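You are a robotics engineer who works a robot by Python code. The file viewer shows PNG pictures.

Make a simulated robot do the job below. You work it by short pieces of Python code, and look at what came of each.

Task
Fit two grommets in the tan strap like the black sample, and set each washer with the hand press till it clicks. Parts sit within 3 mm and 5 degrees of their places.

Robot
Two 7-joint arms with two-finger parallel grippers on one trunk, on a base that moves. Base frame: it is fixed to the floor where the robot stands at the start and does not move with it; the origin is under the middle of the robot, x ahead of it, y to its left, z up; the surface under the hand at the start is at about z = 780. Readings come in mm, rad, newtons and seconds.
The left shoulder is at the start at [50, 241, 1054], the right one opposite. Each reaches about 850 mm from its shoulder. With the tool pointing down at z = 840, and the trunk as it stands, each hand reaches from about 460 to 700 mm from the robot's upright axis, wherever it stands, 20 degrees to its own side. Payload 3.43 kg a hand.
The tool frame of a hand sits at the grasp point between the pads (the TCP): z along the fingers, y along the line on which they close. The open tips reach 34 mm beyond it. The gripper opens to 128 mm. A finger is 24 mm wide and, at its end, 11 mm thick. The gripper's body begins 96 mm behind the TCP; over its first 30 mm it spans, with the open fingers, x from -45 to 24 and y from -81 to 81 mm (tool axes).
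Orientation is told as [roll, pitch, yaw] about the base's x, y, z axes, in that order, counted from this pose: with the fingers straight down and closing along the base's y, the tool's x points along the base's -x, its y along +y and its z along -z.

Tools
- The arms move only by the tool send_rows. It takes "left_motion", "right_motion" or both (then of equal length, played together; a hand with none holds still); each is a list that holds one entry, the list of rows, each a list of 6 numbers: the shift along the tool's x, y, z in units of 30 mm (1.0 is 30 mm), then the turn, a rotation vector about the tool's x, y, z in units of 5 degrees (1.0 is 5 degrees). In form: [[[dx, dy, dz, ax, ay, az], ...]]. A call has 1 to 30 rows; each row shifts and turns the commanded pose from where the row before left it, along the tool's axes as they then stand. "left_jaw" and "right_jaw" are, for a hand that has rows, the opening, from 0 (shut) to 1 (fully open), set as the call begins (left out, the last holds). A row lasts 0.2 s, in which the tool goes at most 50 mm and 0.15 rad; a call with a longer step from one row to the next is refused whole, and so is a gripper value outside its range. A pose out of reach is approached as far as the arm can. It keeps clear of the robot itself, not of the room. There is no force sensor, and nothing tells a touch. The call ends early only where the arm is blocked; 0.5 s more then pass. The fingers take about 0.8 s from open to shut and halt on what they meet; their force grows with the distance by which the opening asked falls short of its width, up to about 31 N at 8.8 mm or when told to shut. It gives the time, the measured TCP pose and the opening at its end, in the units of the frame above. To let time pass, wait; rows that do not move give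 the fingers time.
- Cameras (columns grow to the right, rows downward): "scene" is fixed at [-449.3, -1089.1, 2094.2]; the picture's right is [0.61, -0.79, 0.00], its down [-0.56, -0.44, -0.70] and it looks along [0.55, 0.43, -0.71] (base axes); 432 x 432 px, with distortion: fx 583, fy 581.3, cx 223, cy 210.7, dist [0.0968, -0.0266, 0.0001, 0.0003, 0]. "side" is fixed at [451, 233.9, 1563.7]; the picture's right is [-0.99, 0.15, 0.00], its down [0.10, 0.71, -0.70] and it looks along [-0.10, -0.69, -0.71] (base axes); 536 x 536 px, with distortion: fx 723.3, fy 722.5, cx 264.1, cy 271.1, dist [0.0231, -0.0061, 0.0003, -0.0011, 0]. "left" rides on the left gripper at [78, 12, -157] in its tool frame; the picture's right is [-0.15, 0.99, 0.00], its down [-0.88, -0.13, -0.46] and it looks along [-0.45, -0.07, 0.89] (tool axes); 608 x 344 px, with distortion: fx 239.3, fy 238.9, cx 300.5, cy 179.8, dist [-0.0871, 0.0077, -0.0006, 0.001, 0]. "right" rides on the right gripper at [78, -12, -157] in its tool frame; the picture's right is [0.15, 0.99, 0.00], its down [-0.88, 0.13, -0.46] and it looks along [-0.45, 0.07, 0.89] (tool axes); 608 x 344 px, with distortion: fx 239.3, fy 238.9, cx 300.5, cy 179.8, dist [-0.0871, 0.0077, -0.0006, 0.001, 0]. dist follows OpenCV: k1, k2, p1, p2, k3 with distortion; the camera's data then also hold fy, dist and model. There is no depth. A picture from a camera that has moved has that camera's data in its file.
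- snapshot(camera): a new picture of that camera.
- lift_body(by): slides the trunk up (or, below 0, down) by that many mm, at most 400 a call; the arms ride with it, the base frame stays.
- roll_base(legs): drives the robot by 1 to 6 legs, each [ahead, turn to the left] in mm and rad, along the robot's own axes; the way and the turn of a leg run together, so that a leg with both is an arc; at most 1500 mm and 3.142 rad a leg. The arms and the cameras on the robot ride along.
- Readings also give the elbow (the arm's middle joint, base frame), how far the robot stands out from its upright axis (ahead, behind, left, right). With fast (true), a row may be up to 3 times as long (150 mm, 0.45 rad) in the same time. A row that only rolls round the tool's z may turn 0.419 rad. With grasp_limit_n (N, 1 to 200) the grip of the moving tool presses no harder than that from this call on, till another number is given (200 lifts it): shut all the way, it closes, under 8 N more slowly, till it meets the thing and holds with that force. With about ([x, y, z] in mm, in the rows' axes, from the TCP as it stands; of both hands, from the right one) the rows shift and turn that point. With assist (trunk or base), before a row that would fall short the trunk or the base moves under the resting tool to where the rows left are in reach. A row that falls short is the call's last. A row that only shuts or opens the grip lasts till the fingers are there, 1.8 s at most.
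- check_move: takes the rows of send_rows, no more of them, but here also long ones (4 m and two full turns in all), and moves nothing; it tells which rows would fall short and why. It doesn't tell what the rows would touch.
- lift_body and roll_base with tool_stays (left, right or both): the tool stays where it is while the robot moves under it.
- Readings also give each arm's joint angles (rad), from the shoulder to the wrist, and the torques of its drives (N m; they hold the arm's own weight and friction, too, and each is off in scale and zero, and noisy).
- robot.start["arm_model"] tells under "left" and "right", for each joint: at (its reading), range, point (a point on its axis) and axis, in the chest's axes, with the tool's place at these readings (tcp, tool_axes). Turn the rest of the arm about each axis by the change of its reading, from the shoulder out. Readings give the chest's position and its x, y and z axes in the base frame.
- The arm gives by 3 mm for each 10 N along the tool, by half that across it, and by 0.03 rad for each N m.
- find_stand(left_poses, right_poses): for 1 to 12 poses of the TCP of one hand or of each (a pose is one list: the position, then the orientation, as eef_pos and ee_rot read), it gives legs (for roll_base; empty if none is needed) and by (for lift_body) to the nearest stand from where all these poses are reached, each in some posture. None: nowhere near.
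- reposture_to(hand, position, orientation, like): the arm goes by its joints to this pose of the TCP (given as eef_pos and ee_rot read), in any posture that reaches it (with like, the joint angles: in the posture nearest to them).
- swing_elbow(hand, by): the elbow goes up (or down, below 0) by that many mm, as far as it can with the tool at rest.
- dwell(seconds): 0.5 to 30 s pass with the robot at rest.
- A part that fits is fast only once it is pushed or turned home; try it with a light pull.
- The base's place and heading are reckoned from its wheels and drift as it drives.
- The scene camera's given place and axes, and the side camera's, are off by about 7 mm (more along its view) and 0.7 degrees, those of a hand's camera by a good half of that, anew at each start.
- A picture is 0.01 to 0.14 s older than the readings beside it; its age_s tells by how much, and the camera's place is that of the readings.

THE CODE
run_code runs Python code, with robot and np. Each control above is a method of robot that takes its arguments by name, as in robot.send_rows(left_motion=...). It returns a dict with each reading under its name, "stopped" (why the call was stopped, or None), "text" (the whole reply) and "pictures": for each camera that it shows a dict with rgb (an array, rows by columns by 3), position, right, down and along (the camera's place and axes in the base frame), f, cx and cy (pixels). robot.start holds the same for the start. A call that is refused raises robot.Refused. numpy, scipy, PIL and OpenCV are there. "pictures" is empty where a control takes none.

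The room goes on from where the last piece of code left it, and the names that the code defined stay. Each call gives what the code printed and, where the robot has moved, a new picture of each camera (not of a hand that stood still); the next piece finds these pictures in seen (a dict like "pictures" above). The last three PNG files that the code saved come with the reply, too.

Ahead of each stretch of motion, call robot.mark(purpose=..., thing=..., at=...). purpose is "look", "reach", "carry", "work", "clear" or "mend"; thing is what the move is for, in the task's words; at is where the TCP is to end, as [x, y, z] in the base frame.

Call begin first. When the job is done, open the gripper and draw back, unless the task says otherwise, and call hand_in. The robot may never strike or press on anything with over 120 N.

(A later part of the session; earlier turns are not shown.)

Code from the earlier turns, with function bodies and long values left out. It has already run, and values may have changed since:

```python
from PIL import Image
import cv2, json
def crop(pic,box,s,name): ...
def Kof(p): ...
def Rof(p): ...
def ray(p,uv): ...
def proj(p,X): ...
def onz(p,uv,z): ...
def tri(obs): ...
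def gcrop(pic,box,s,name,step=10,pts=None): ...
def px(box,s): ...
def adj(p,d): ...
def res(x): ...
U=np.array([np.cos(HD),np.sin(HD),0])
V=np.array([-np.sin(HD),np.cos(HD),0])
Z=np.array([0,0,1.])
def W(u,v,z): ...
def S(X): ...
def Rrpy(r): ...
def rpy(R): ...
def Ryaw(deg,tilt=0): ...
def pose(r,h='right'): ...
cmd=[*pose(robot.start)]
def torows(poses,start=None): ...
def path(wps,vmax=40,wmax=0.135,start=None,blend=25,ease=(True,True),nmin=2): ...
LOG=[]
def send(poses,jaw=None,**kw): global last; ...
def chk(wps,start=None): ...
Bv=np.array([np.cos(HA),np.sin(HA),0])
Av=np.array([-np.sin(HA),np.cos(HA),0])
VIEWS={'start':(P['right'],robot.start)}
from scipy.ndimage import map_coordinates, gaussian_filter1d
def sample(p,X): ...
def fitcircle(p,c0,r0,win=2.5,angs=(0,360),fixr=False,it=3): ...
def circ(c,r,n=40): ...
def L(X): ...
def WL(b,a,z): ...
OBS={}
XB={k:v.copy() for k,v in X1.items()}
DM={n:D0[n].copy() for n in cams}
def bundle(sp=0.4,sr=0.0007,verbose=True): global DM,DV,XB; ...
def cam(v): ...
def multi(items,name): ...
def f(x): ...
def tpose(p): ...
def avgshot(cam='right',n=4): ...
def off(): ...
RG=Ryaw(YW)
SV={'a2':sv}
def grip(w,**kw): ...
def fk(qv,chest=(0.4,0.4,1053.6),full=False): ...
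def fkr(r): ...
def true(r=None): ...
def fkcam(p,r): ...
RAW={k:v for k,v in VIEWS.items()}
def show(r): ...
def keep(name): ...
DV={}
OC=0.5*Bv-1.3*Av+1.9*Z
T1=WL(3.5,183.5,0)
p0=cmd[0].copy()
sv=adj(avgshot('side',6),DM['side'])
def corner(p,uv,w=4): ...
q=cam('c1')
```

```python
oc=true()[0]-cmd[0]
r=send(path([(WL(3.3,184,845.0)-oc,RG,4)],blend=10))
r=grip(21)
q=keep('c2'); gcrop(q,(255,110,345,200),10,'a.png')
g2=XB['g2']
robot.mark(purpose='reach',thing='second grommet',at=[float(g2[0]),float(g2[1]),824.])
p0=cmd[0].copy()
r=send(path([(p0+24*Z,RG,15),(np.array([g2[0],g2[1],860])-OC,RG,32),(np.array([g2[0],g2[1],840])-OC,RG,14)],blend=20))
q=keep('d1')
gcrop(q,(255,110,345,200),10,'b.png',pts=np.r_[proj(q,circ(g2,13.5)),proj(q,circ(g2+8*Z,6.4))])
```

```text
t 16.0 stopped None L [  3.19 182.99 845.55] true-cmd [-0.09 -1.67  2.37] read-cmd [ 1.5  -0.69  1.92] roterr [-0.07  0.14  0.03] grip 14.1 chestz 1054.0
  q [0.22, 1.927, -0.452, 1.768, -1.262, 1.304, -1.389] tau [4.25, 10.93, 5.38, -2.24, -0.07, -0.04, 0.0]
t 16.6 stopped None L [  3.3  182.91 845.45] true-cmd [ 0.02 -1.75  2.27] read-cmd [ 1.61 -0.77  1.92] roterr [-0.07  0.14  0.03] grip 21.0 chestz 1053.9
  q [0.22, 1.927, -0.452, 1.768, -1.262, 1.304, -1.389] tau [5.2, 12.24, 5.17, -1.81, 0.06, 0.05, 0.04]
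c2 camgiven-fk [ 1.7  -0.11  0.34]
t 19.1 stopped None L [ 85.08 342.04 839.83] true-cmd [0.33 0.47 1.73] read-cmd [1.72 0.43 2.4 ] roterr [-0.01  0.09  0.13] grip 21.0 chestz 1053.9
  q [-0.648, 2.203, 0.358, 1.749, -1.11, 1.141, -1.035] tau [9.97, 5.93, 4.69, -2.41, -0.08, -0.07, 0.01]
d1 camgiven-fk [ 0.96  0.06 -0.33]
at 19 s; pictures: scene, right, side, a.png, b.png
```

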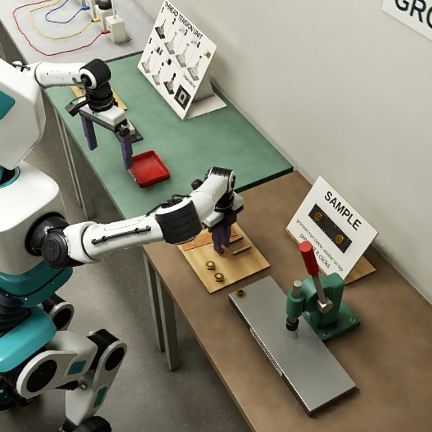

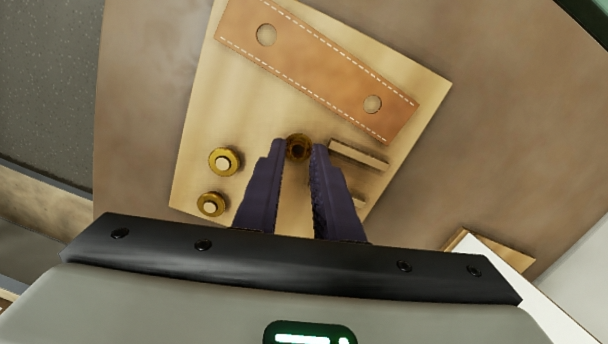

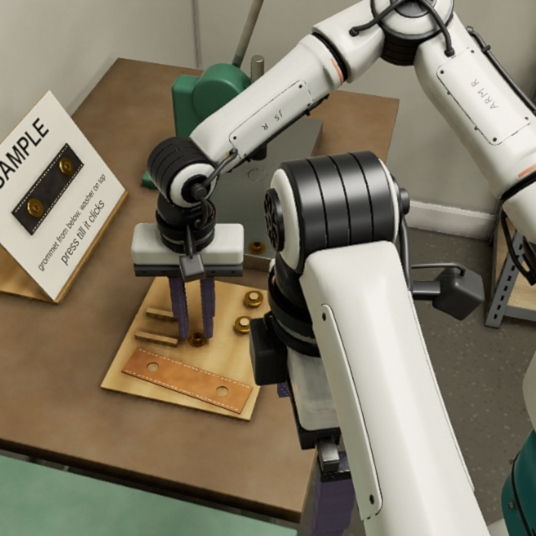

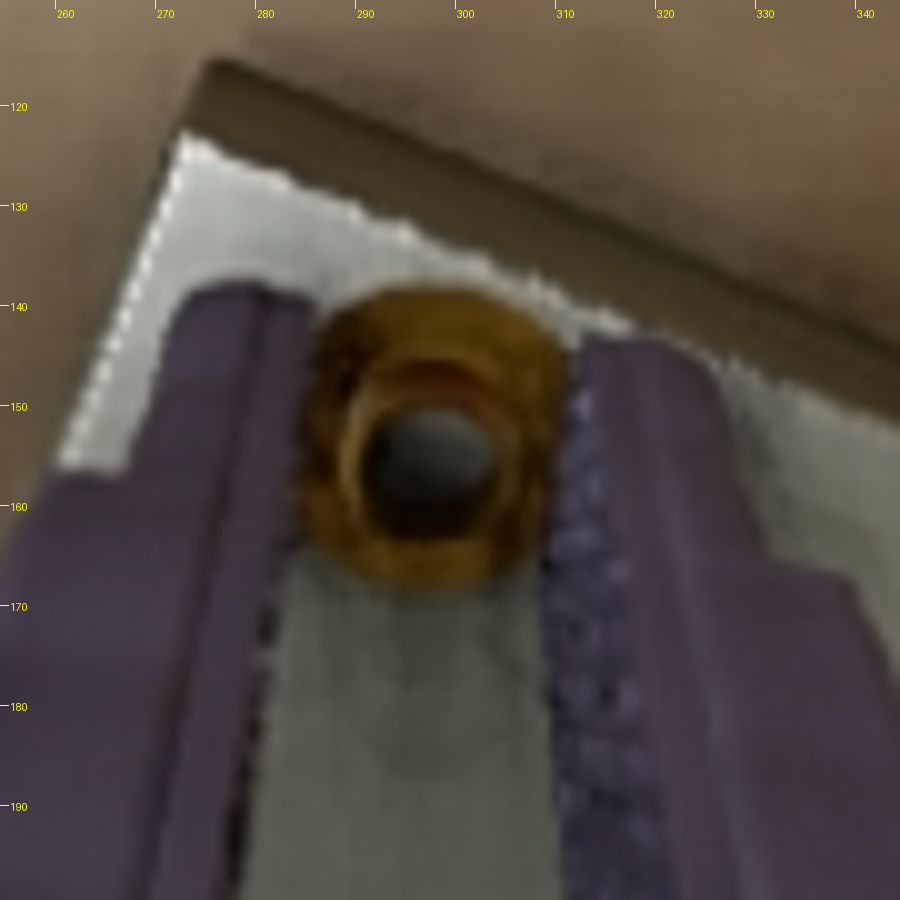

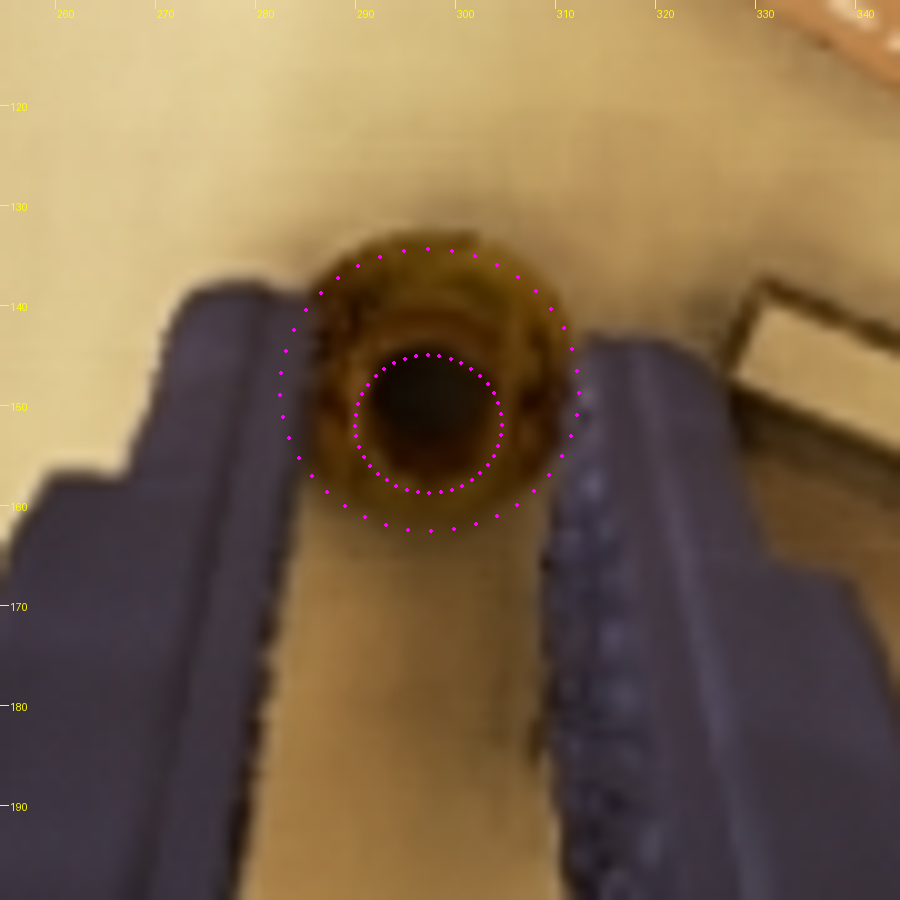

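```python
q=cam('d1')
for k in('h1','h2'):
    c,r,e=fitcircle(q,onz(q,proj(q,XB[k])+[0,-1.2],XB[k][2]),7.5,win=2); print(k,L(c),r,e); OBS[('d1',k)]=proj(q,c)
for k in('B','D','s1','s2','s4'):
    uv=corner(q,proj(q,XB[k])+[0,-1.2],3); print(k,proj(q,XB[k]),uv); OBS[('d1',k)]=uv
for k in('w1','w2'):
    c,r,e=fitcircle(q,onz(q,proj(q,XB[k])+[0,-1.2],XB[k][2]),6.0,win=1.0); print(k,L(c),r,e); OBS[('d1',k)]=proj(q,c)
print('rail end',L(onz(q,(327.5,146.5),795.6)),L(onz(q,(331,139.5),795.6)))
gcrop(q,(200,0,460,160),5,'a.png',pts=np.array([OBS[k] for k in OBS if k[0]=='d1']))
bundle(sp=0.8,sr=0.0007,verbose=False)
CM={id(r):c for r,c in LOG}
def visual(v):
    p=VIEWS[v][0]; pp=adj(p,DV[v]); return tpose(pp)
for v in DV:
    if v=='start': continue
    r=VIEWS[v][1]; t,R=visual(v); tip=lambda t,R:L(t+R@[0,0,34]); 
    print(v,'vis-cmd',tip(t,R)-tip(*CM[id(r)]),'vis-fk',tip(t,R)-tip(*true(r)),'vis-read',tip(t,R)-tip(*pose(r)),'vis-cam',tip(t,R)-tip(*tpose(RAW[v][0])))
print(np.linalg.norm(XB['h1']-XB['h2']))
```

```text
h1 [140.39 389.39 790.76] 7.029428391693076 0.09743899340828854
h2 [ 48.94 427.79 790.75] 7.681563438915787 0.10824675674105436
B [452.2   84.69] [452.26  83.07]
D [168.39 206.55] [168.13 205.6 ]
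s1 [386.33 147.19] [389.28 145.6 ]
s2 [418.86 106.28] [419.62 104.44]
s4 [213.18  37.83] [212.39  36.9 ]
w1 [  8.45 273.28 802.79] 6.159203615116119 0.10677098174413802
w2 [ 21.06 321.88 802.86] 6.057550067422681 0.05177430591451362
rail end [110.59 348.64 795.6 ] [112.31 355.34 795.6 ]
mount [2.58 4.52 5.5 ] [ 0.22 -0.22  0.04] sd [0.45 0.48 0.78] [0.12 0.11 0.13]
 dv start [-0.06  0.3  -0.24] [0.01 0.01 0.  ]
 dv a1 [ 0.37 -0.28 -0.48] [-0.   -0.01  0.03]
 dv a2 [-0.29 -0.41  0.33] [-0.    0.    0.01]
 dv g1grip [-0.1  -0.54 -0.09] [-0.01 -0.    0.  ]
 dv b1 [-0.03 -0.16  0.07] [ 0.    0.   -0.01]
 dv b3 [-0.47  0.15  0.4 ] [ 0.   -0.    0.01]
 dv c1 [ 0.36  0.63 -0.52] [ 0.    0.   -0.01]
 dv d1 [-0.11  0.8   0.54] [ 0.    0.   -0.02]
A [149.96 205.42 787.3 ] [0.58 0.69 1.13]
B [205.16 416.99 787.34] [0.71 0.64 1.14]
C [ 12.71 467.24 787.2 ] [0.65 0.67 1.14]
D [-41.47 255.79 787.28] [0.55 0.56 1.12]
g1 [ 72.36 285.52 789.23] [0.42 0.54 1.18]
g2 [ 85.24 340.38 789.22] [0.41 0.46 1.17]
w1 [  8.57 272.71 802.73] [0.42 0.49 1.07]
w2 [ 21.19 321.02 802.81] [0.42 0.47 1.08]
h1 [140.67 388.38 790.48] [0.53 0.52 1.13]
h2 [ 48.76 426.71 790.48] [0.57 0.54 1.13]
s1 [164.74 355.13 790.46] [0.63 0.58 1.14]
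s2 [181.29 395.04 790.44] [0.63 0.6  1.14]
s3 [ 25.06 459.93 790.46] [0.64 0.67 1.14]
s4 [  8.52 419.78 790.43] [0.58 0.55 1.13]
E [108.74 172.52 808.55] [0.59 0.85 1.13]
F [-19.12 205.31 808.56] [0.58 0.62 1.11]
G [-115.36 -157.63  808.53] [1.36 1.65 1.14]
H [  11.84 -191.92  808.51] [1.37 1.65 1.14]
ring [  3.86   3.32 808.63] [0.99 1.38 1.14]
sc_fn [ 94.3   17.33 802.88] [0.87 1.17 1.3 ]
sc_bn [176.86  -4.34 802.81] [1.01 1.29 1.31]
sc_bf [158.75 -73.69 802.79] [1.16 1.43 1.31]
sc_ff [ 75.74 -52.67 802.86] [1.15 1.3  1.31]
ramtop [   3.39    5.4  1024.46] [0.89 1.29 1.21]
a1 vis-cmd [ 1.42 -1.73  2.12] vis-fk [0.34 0.53 0.29] vis-read [-0.09 -0.43 -1.18] vis-cam [ 0.18  0.87 -0.48]
a2 vis-cmd [ 0.18 -2.03  1.84] vis-fk [-0.33  0.17 -0.48] vis-read [-1.3  -1.91  0.19] vis-cam [-0.34  0.6   0.23]
g1grip vis-cmd [ 0.22 -1.84  1.53] vis-fk [-0.17  0.52 -0.17] vis-read [-0.03 -1.15  0.26] vis-cam [-0.5   0.09 -0.28]
b1 vis-cmd [ 0.93 -1.17  1.55] vis-fk [-0.06  0.11 -0.13] vis-read [-0.51 -0.82 -0.35] vis-cam [ 0.42  0.33 -0.39]
b3 vis-cmd [-0.27 -1.09  2.04] vis-fk [-0.41 -0.38 -0.29] vis-read [-1.25 -1.2  -0.35] vis-cam [-1.71 -0.    0.37]
c1 vis-cmd [ 0.44 -0.96  2.57] vis-fk [ 0.39 -0.27  0.75] vis-read [-0.35  0.04  0.77] vis-cam [-1.33  0.73  0.79]
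d1 vis-cmd [ 0.32 -0.51  1.62] vis-fk [ 0.04 -0.98 -0.12] vis-read [-1.33 -0.81 -0.78] vis-cam [-0.93 -0.97  0.18]
99.58605444417509
at 19 s; pictures: a.png
```

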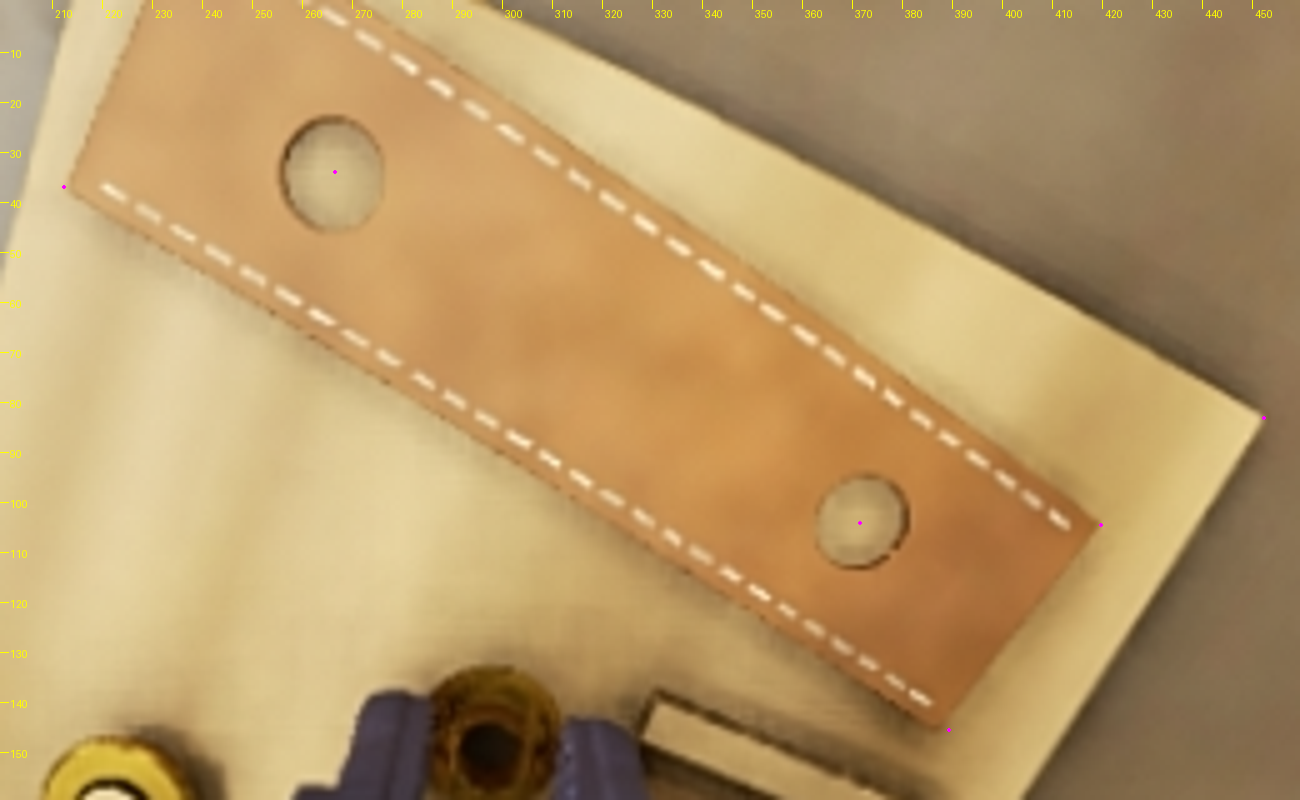

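```python
for k in('s1','s4'): OBS.pop(('d1',k))
q=cam('d1'); a=px((200,0),5)
ha,hb=onz(q,a(862.5,522),790.5),onz(q,a(332,174.5),790.5); print(L(ha),L(hb),np.linalg.norm(ha-hb))
OBS[('d1','h1')]=np.array(a(862.5,522));OBS[('d1','h2')]=np.array(a(332,174.5))
OC=0.4*Bv-0.9*Av+1.8*Z
g2=XB['g2']
r=send(path([(np.array([g2[0],g2[1],824.1])-OC,RG,8)],blend=12))
r=grip(12,grasp_limit_n=5)
q=keep('d2'); gcrop(q,(255,110,345,200),10,'a.png')
```

```text
[140.84 388.59 790.5 ] [ 48.64 426.42 790.5 ] 99.65998391184941
t 20.0 stopped None L [ 85.53 340.11 824.58] true-cmd [ 0.69 -1.17  2.28] read-cmd [ 2.07 -0.23  2.4 ] roterr [-0.04  0.02  0.01] grip 21.0 chestz 1054.0
  q [-0.682, 2.201, 0.351, 1.749, -1.127, 1.103, -1.03] tau [9.91, 6.72, 4.76, -2.99, 0.04, -0.01, 0.0]
t 21.9 stopped None L [ 85.51 340.21 824.48] true-cmd [ 0.67 -1.07  2.18] read-cmd [ 2.17 -0.21  2.6 ] roterr [-0.04  0.02  0.01] grip 14.0 chestz 1053.9
  q [-0.682, 2.201, 0.351, 1.749, -1.127, 1.103, -1.03] tau [9.53, 6.19, 4.89, -2.63, 0.07, 0.03, 0.02]
d2 camgiven-fk [ 0.54 -0.02 -0.03]
at 22 s; pictures: scene, right, side, a.png
```

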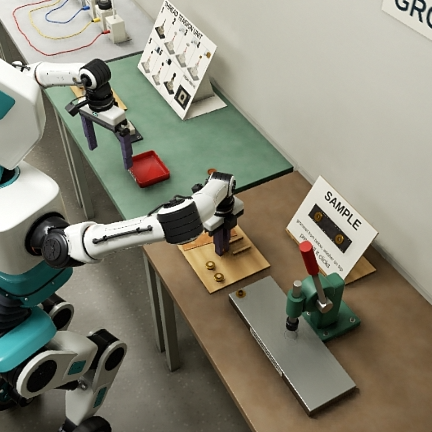

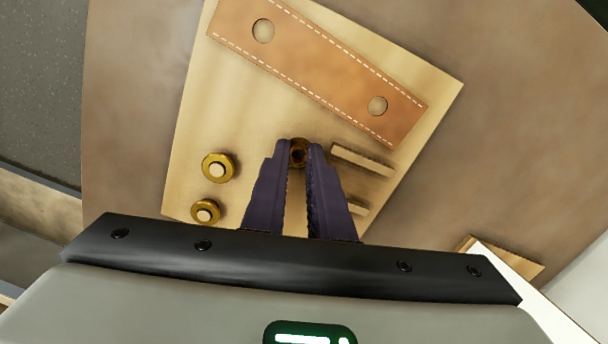

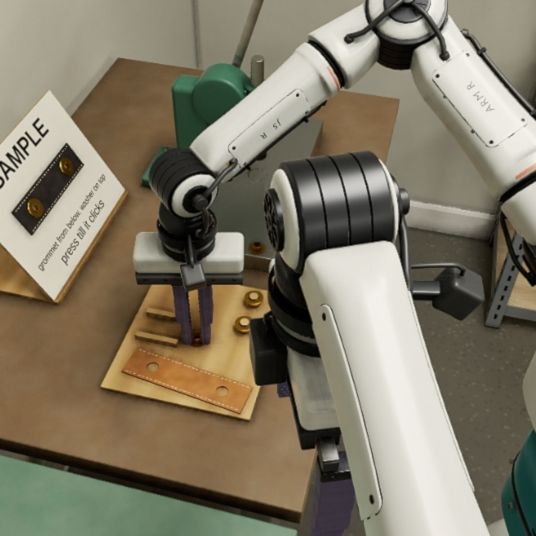

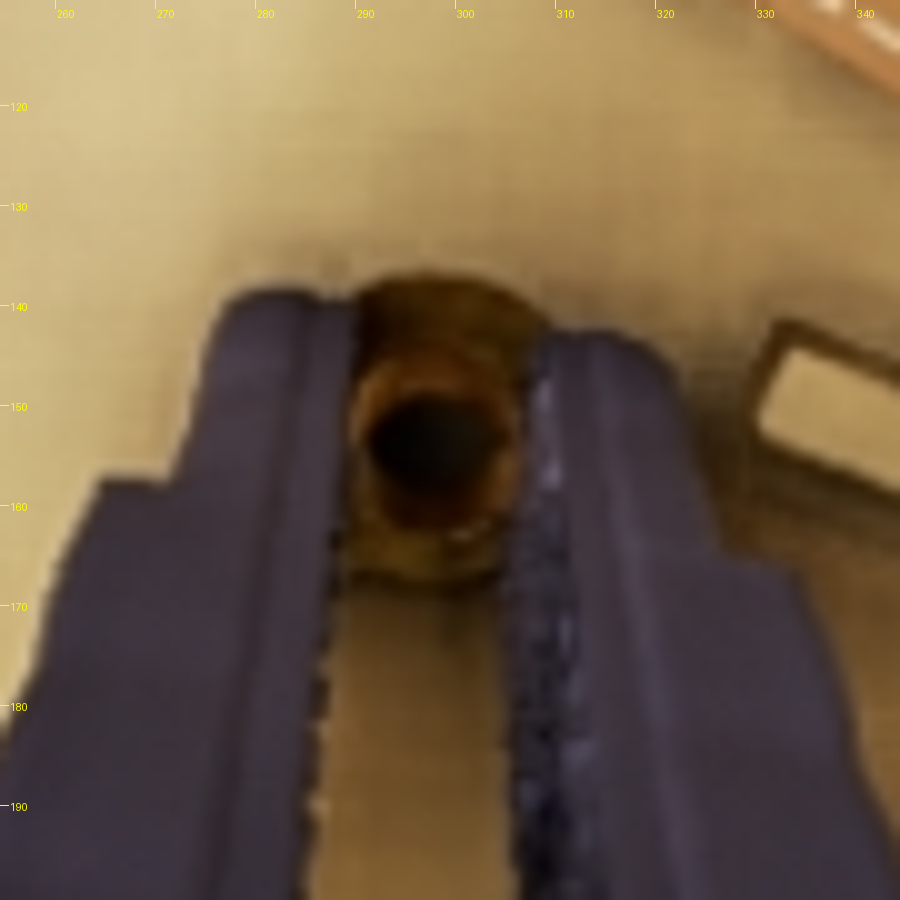

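```python
a=px((130,0),4.5);e=px((220,230),6);c=px((0,0),5.5)
cs,cr,cc=cam('side'),cam('start'),cam('scene')
RAM=np.array([*((XB['ring'][:2]+XB['ramtop'][:2])/2),0])
def S(X): X=np.array(X,float)-RAM; return np.stack([X@U,X@V,X@Z],-1)
def W(u,v,z): return RAM+u*U+v*V+z*Z
print('ram',L(RAM),[ (k,S(XB[k])) for k in('E','F','G','H','sc_fn','sc_bn','sc_bf','sc_ff')])
gc,err=tri([(cs,a(403,465)),(cr,c(380,601))]); print('gear face',S(gc),err)
def onv(p,uv,v):
    o,d=ray(p,uv); return o+d*((v-(o-RAM)@V)/(d@V))
for v in(-44,-48,-52): print(v,'top',S(onv(cc,e(515,97),v)),'handle bottom',S(onv(cc,e(560,250),v)),'rod',S(onv(cc,e(622,425),v)),'hub',S(onv(cc,e(645,463),v-12)),'side rod',S(onv(cs,(239,55),v)),S(onv(cs,(259.5,0),v)),'right rod',S(onv(cr,c(0,472),v)))
def vcirc(c,r,n=40):
    th=np.linspace(0,2*np.pi,n,endpoint=False); return np.array(c)+r*(np.cos(th)[:,None]*U+np.sin(th)[:,None]*Z)
pts=np.r_[vcirc(gc,43),circ(RAM+975*Z,21),circ(RAM+915*Z,21),circ(RAM+848*Z,14),circ(RAM+808.6*Z,16)]
gcrop(cr,(0,0,240,160),5.5,'a.png',pts=proj(cr,pts))
gcrop(SV['a2'],(150,0,330,210),5.5,'b.png',pts=proj(cs,pts))
gcrop(cc,(270,230,370,350),9,'c.png',pts=proj(cc,pts))
```

```text
ram [3.63 4.36 0.  ] [('E', array([ 58.02, 189.64, 808.55])), ('F', array([-73.98, 188.22, 808.56])), ('G', array([ -73.  , -187.27,  808.53])), ('H', array([  58.73, -187.46,  808.51])), ('sc_fn', array([ 84.22,  36.  , 802.88])), ('sc_bn', array([169.58,  36.44, 802.81])), ('sc_bf', array([170.04, -35.24, 802.79])), ('sc_ff', array([ 84.42, -36.42, 802.86]))]
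gear face [ 55.35  20.64 951.22] [0.4, 0.4]
-44 top [ -31.52  -44.   1216.05] handle bottom [  -0.28  -44.   1115.87] rod [ 46.53 -44.   979.42] hub [ 50.52 -56.   966.43] side rod [ 41.41 -44.   998.27] [   9.48  -44.   1089.28] right rod [ 43.32 -44.   999.68]
-48 top [ -35.02  -48.   1222.  ] handle bottom [  -4.    -48.   1122.49] rod [ 42.5  -48.   986.97] hub [ 46.38 -60.   974.22] side rod [ 42.6  -48.   995.97] [  10.53  -48.   1087.35] right rod [ 45.93 -48.   996.19]
-52 top [ -38.52  -52.   1227.95] handle bottom [  -7.71  -52.   1129.12] rod [ 38.47 -52.   994.52] hub [ 42.24 -64.   982.01] side rod [ 43.78 -52.   993.66] [  11.58  -52.   1085.41] right rod [ 48.55 -52.   992.71]
at 22 s; pictures: a.png, b.png, c.png
```

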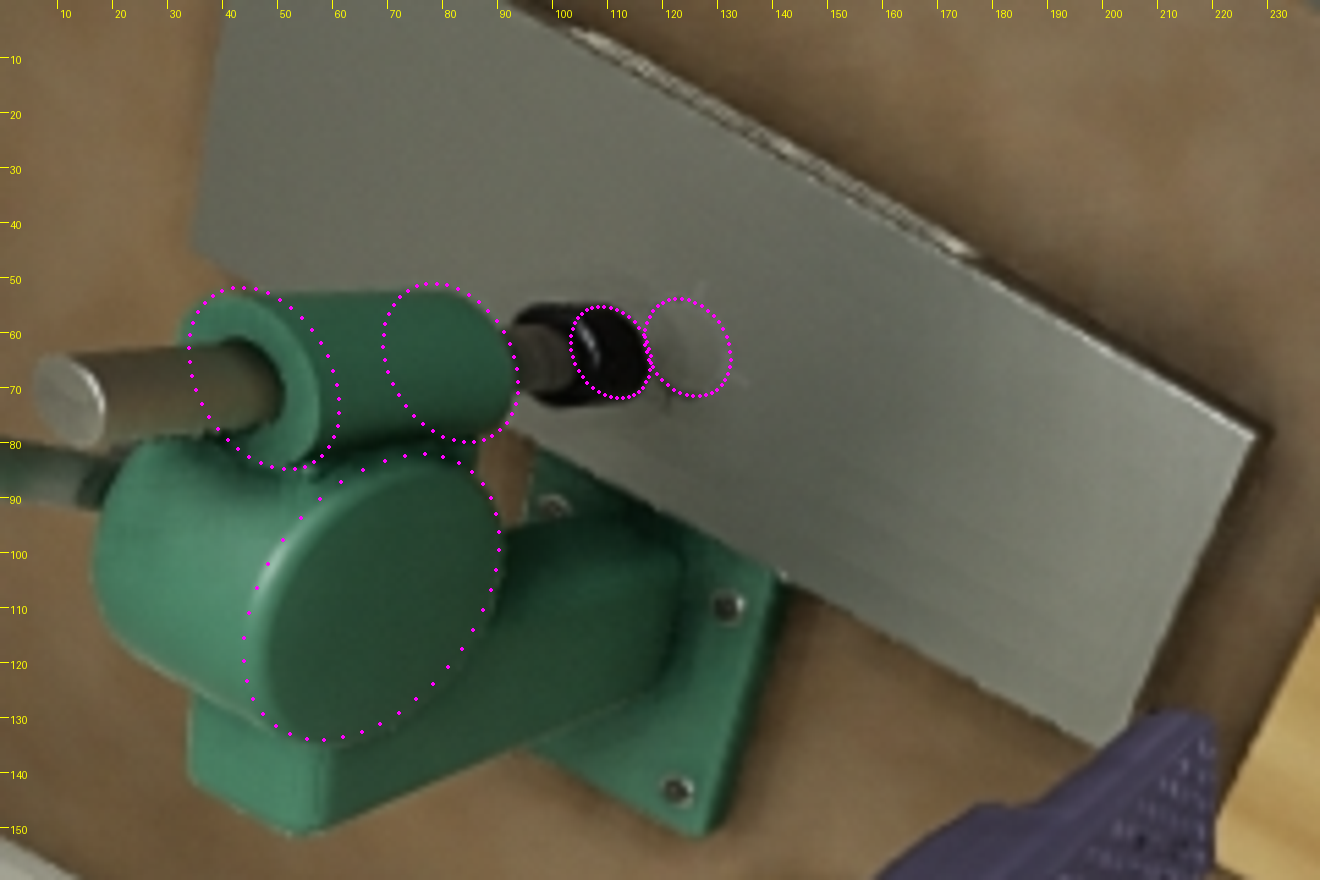

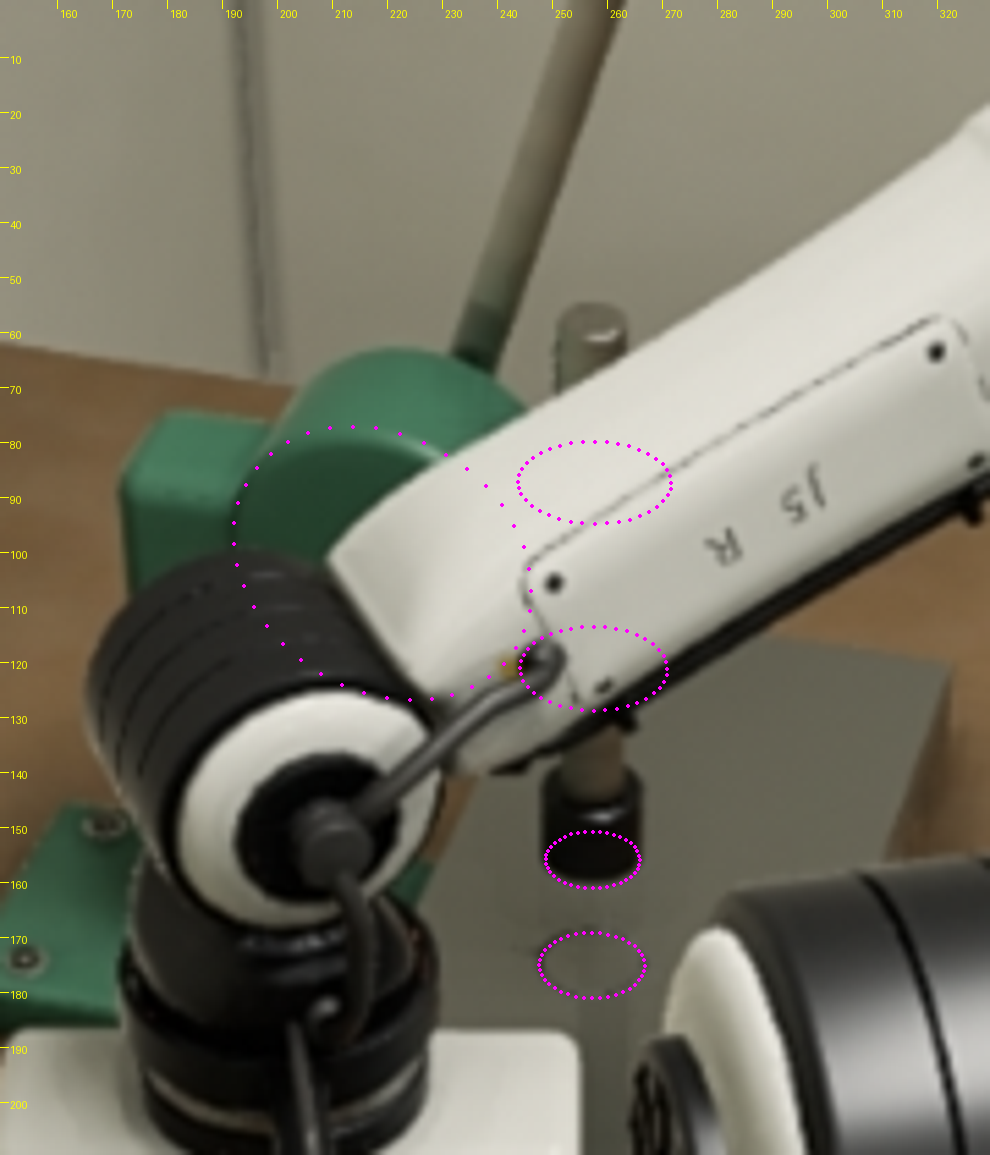

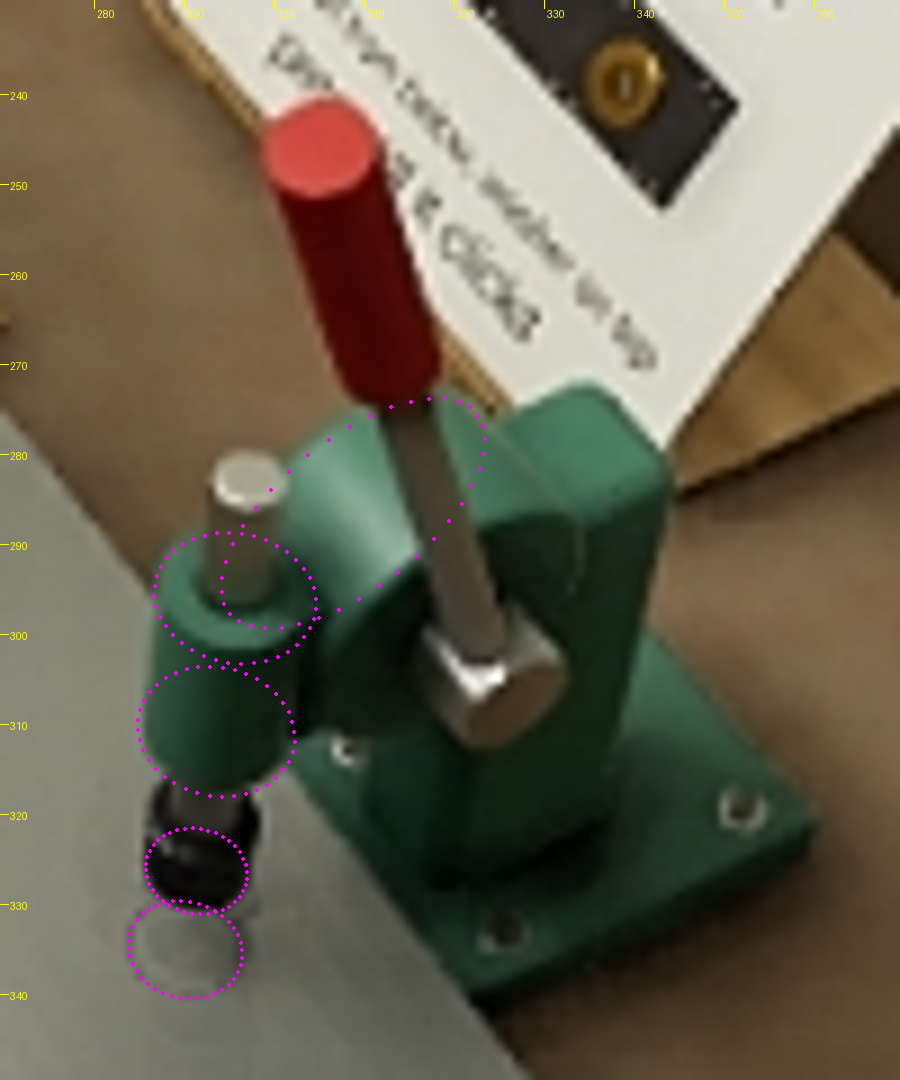

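```python
T2=WL(3.4,83.0,0)
robot.mark(purpose='carry',thing='second grommet',at=[float(T2[0]),float(T2[1]),845.])
p0=cmd[0].copy()
r=send(path([(p0+46*Z,RG,18),(WL(10,130,872)-OC,RG,34),(T2+866*Z-OC,RG,20),(T2+850*Z-OC,RG,10)],blend=22))
q=keep('e1')
crop(q,(0,0,608,344),2,'a.png'); gcrop(q,(255,0,375,200),6,'b.png')
```

```text
t 25.3 stopped None L [  2.16  83.11 849.6 ] true-cmd [-0.84 -0.79  1.4 ] read-cmd [-0.21 -0.09  2.4 ] roterr [-0.08  0.13  0.09] grip 14.1 chestz 1054.0
  q [0.325, 1.854, -0.557, 1.44, -1.274, 1.398, -1.705] tau [4.48, 13.77, 5.28, -1.92, -0.01, -0.05, 0.04]
e1 camgiven-fk [ 0.68 -0.05  1.72]
at 25 s; pictures: scene, right, side, a.png, b.png
```

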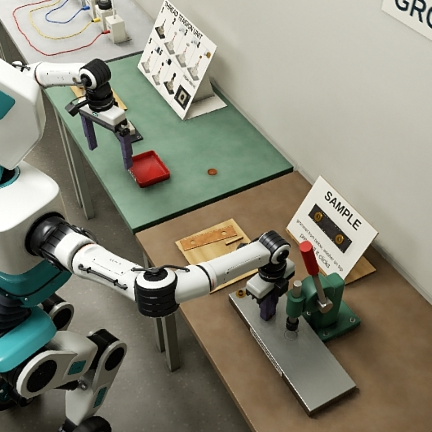

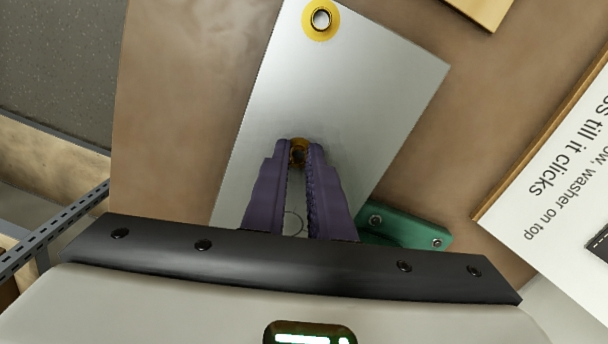

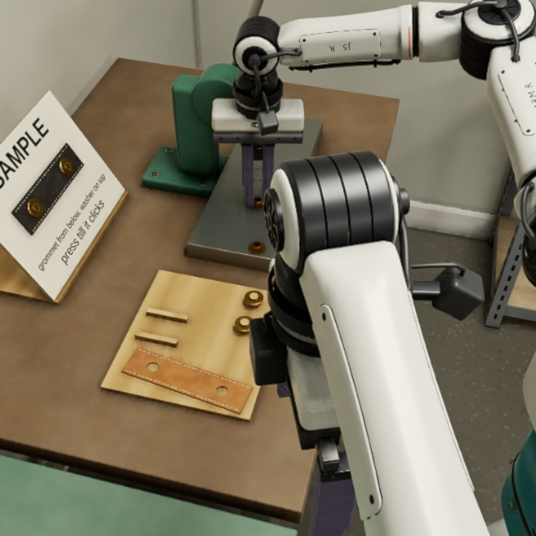

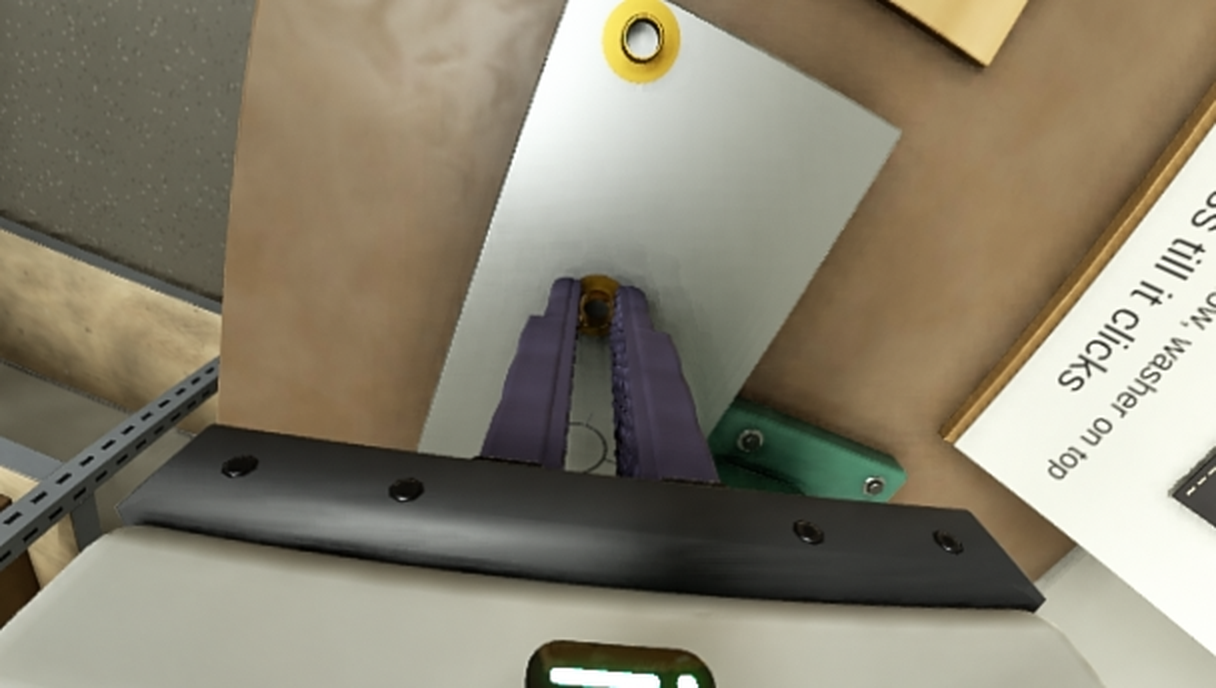

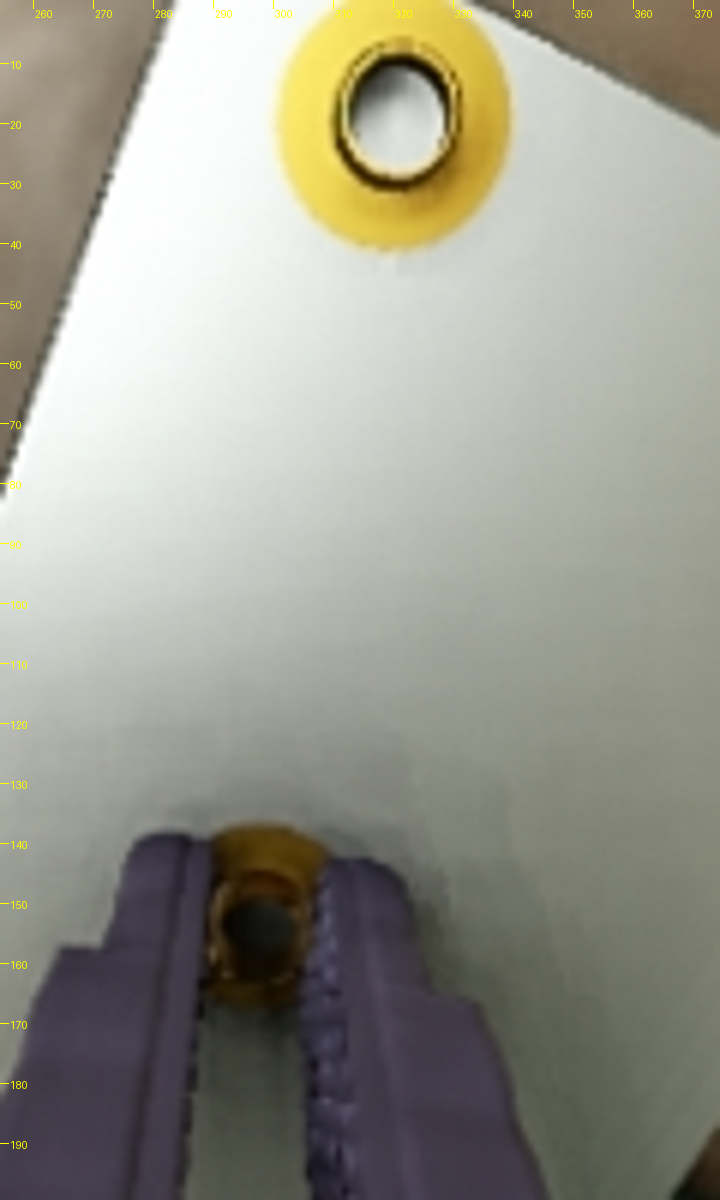

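```python
q=cam('e1'); t,R=true()
ZB=808.6
c1,r1,e=fitcircle(q,WL(3.3,183.5,ZB+1.7),13.5,angs=(170,370)); print('g1',L(c1),r1,e)
c1f,r1,e=fitcircle(q,c1,13.55,angs=(150,390),fixr=True); print('g1 fixr',L(c1f),r1,e)
def arcs(p,c0,r0,angs,win=2):
    out=[]
    for ang in np.radians(angs):
        d=np.cos(ang)*Bv+np.sin(ang)*Av; rr=np.linspace(r0-win,r0+win,81)
        I=sample(p,np.array(c0)+rr[:,None]*d); g=np.linalg.norm(np.gradient(gaussian_filter1d(I,3,axis=0),axis=0),axis=1); out.append(rr[g.argmax()])
    return np.array(out)
zc=t[2]-34.9
c2=np.array([t[0],t[1],zc]); up=arcs(q,c2,13.5,[75,82,90,98,105]); dn=arcs(q,c2,13.5,[255,262,270,278,285]); print(up,dn)
c2=c2+Av*(up.mean()-dn.mean())/2; print('held',L(c2),'spacing',np.linalg.norm((c2-c1f)[:2]))
for v in('d1','d2'):
    qq=cam(v); hs=[]
    for k in('h1','h2'):
        c,r,e=fitcircle(qq,XB[k],7.8,win=0.9,fixr=True); hs.append(c)
    print(v,np.linalg.norm(hs[0]-hs[1]))
multi([(q,(295,0,345,50),12,np.r_[proj(q,circ(c1f,13.55)),proj(q,circ(c1f+8*Z,6.4))]),(q,(275,128,325,178),12,np.r_[proj(q,circ(c2,13.55)),proj(q,circ(c2+8*Z,6.4))])],'a.png')
gcrop(q,(270,195,330,245),16,'b.png',step=5,pts=proj(q,circ(RAM+ZB*Z,16)))
qq=cam('d2'); multi([(qq,(243,10,283,50),15,proj(qq,circ(hs[1],7.8))),(qq,(357,85,397,125),15,proj(qq,circ(hs[0],7.8)))],'c.png')
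```

```text
g1 [  3.59 182.31 810.3 ] 13.54361164658832 0.05665582708521242
g1 fixr [  3.59 182.33 810.3 ] 13.55 0.052146700857197956
[14.15 14.4  14.2  14.15 14.1 ] [14.35 13.95 13.65 13.35 13.25]
held [  2.16  83.35 814.7 ] spacing 98.98363258390889
d1 99.89777134858528
d2 99.87170703100006
at 25 s; pictures: b.png, t.png, c.png
```

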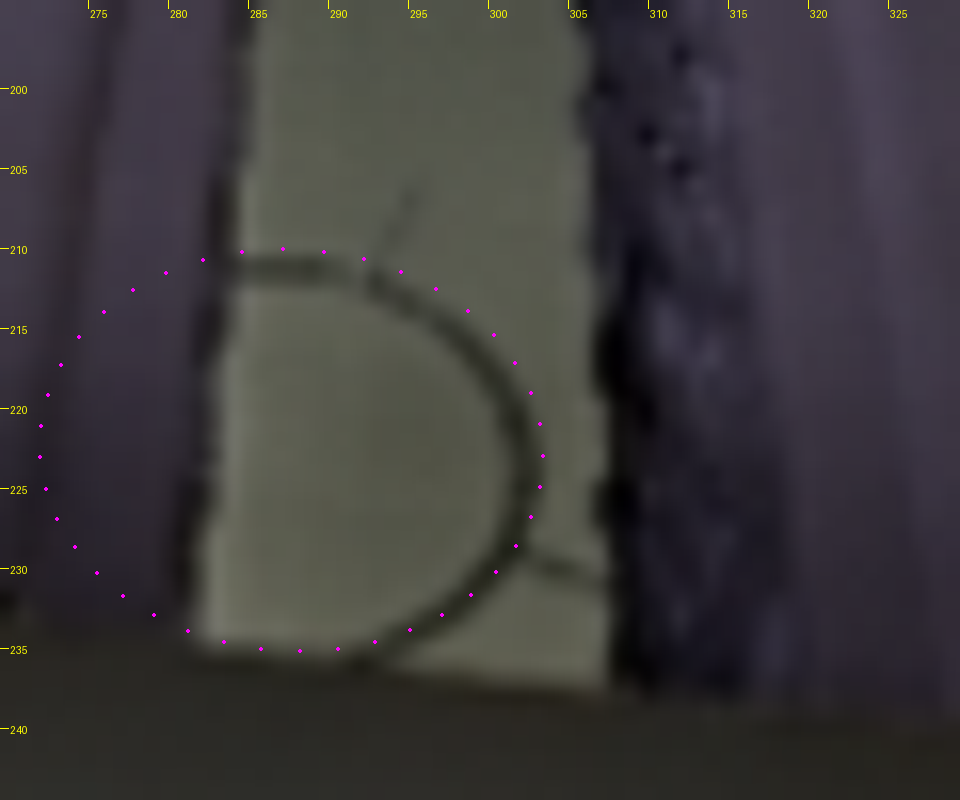

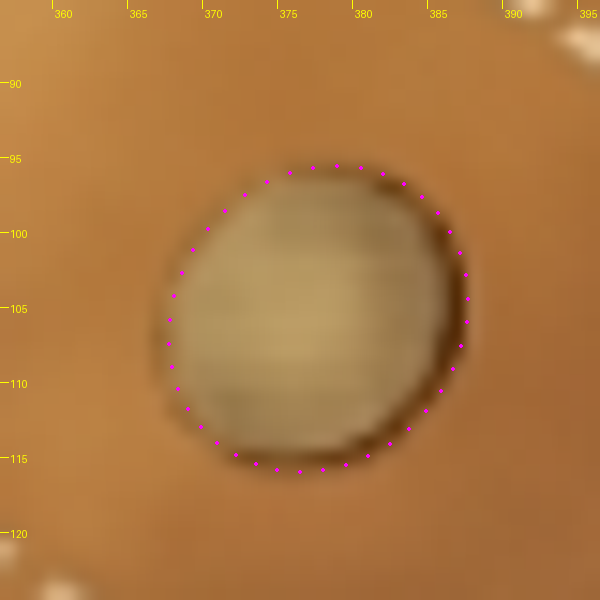

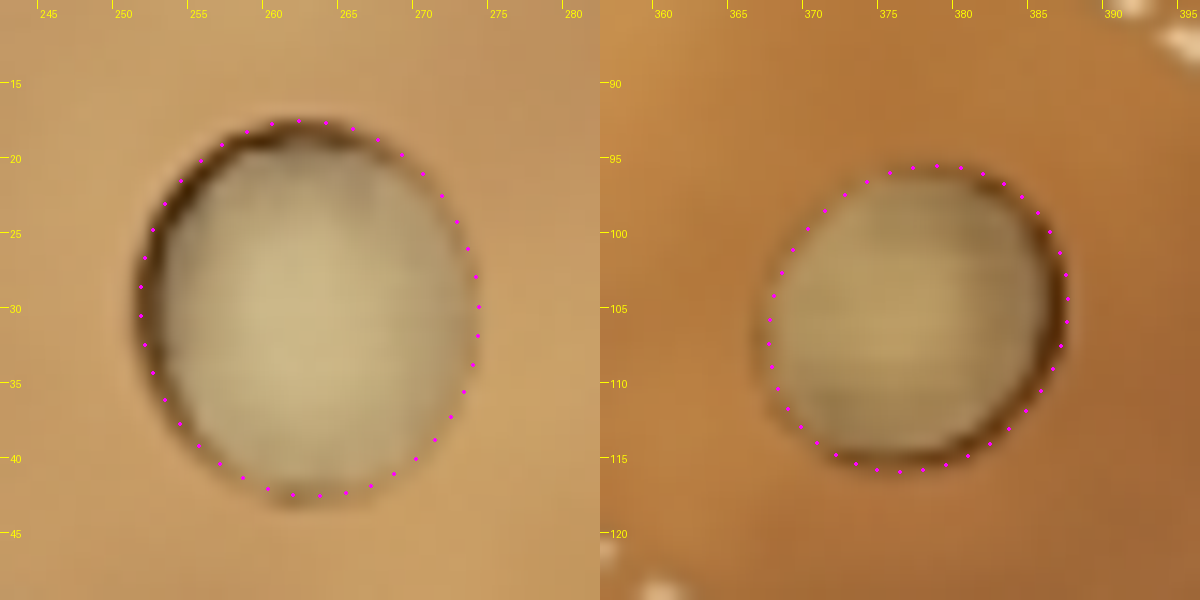

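```python
def multi(items,name):
    ims=[]
    for pic,box,s,pts in items:
        gcrop(pic,box,s,'/tmp/t.bmp',step=5,pts=pts); ims.append(Image.open('/tmp/t.bmp').copy())
    im=Image.new('RGB',(sum(i.width for i in ims),max(i.height for i in ims))); x=0
    for i in ims: im.paste(i,(x,0)); x+=i.width
    im.save(name)
print(L(cmd[0]))
tgt=cmd[0]+1.2*Bv-0.9*Av; tgt[2]=845.4-1.9
r=send(path([(tgt,RG,3)],blend=10))
q=keep('e2'); t,R=true()
c1f,r1,e=fitcircle(q,c1,13.55,angs=(150,390),fixr=True); print('g1',L(c1f),e)
c2=np.array([t[0],t[1],ZB+1.7]); up=arcs(q,c2,13.5,[75,82,90,98,105]); dn=arcs(q,c2,13.5,[255,262,270,278,285]); print(up,dn)
c2=c2+Av*(up.mean()-dn.mean())/2; print('held',L(c2),'spacing',np.linalg.norm((c2-c1f)[:2]))
multi([(q,(295,0,345,50),12,np.r_[proj(q,circ(c1f,13.55)),proj(q,circ(c1f+8*Z,6.4))]),(q,(275,128,325,178),12,np.r_[proj(q,circ(c2,13.55)),proj(q,circ(c2+8*Z,6.4))])],'a.png')
```

```text
[  3.   83.9 848.2]
t 26.3 stopped None L [  3.6   82.15 845.71] true-cmd [-0.6  -0.85  2.21] read-cmd [0.37 0.36 3.2 ] roterr [-0.07 -0.04  0.04] grip 14.1 chestz 1054.0
  q [0.321, 1.845, -0.557, 1.433, -1.279, 1.391, -1.707] tau [3.62, 12.3, 5.43, -2.02, -0.01, 0.08, 0.03]
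e2 camgiven-fk [ 1.12 -0.2  -0.31]
g1 [  4.17 182.43 810.3 ] 0.058932938015813896
[14.05 14.25 14.   14.1  13.85] [12.   15.15 14.95 13.65 13.05]
held [  3.6  82.3 810.3] spacing 100.14021819393861
at 26 s; pictures: scene, right, side, a.png
```

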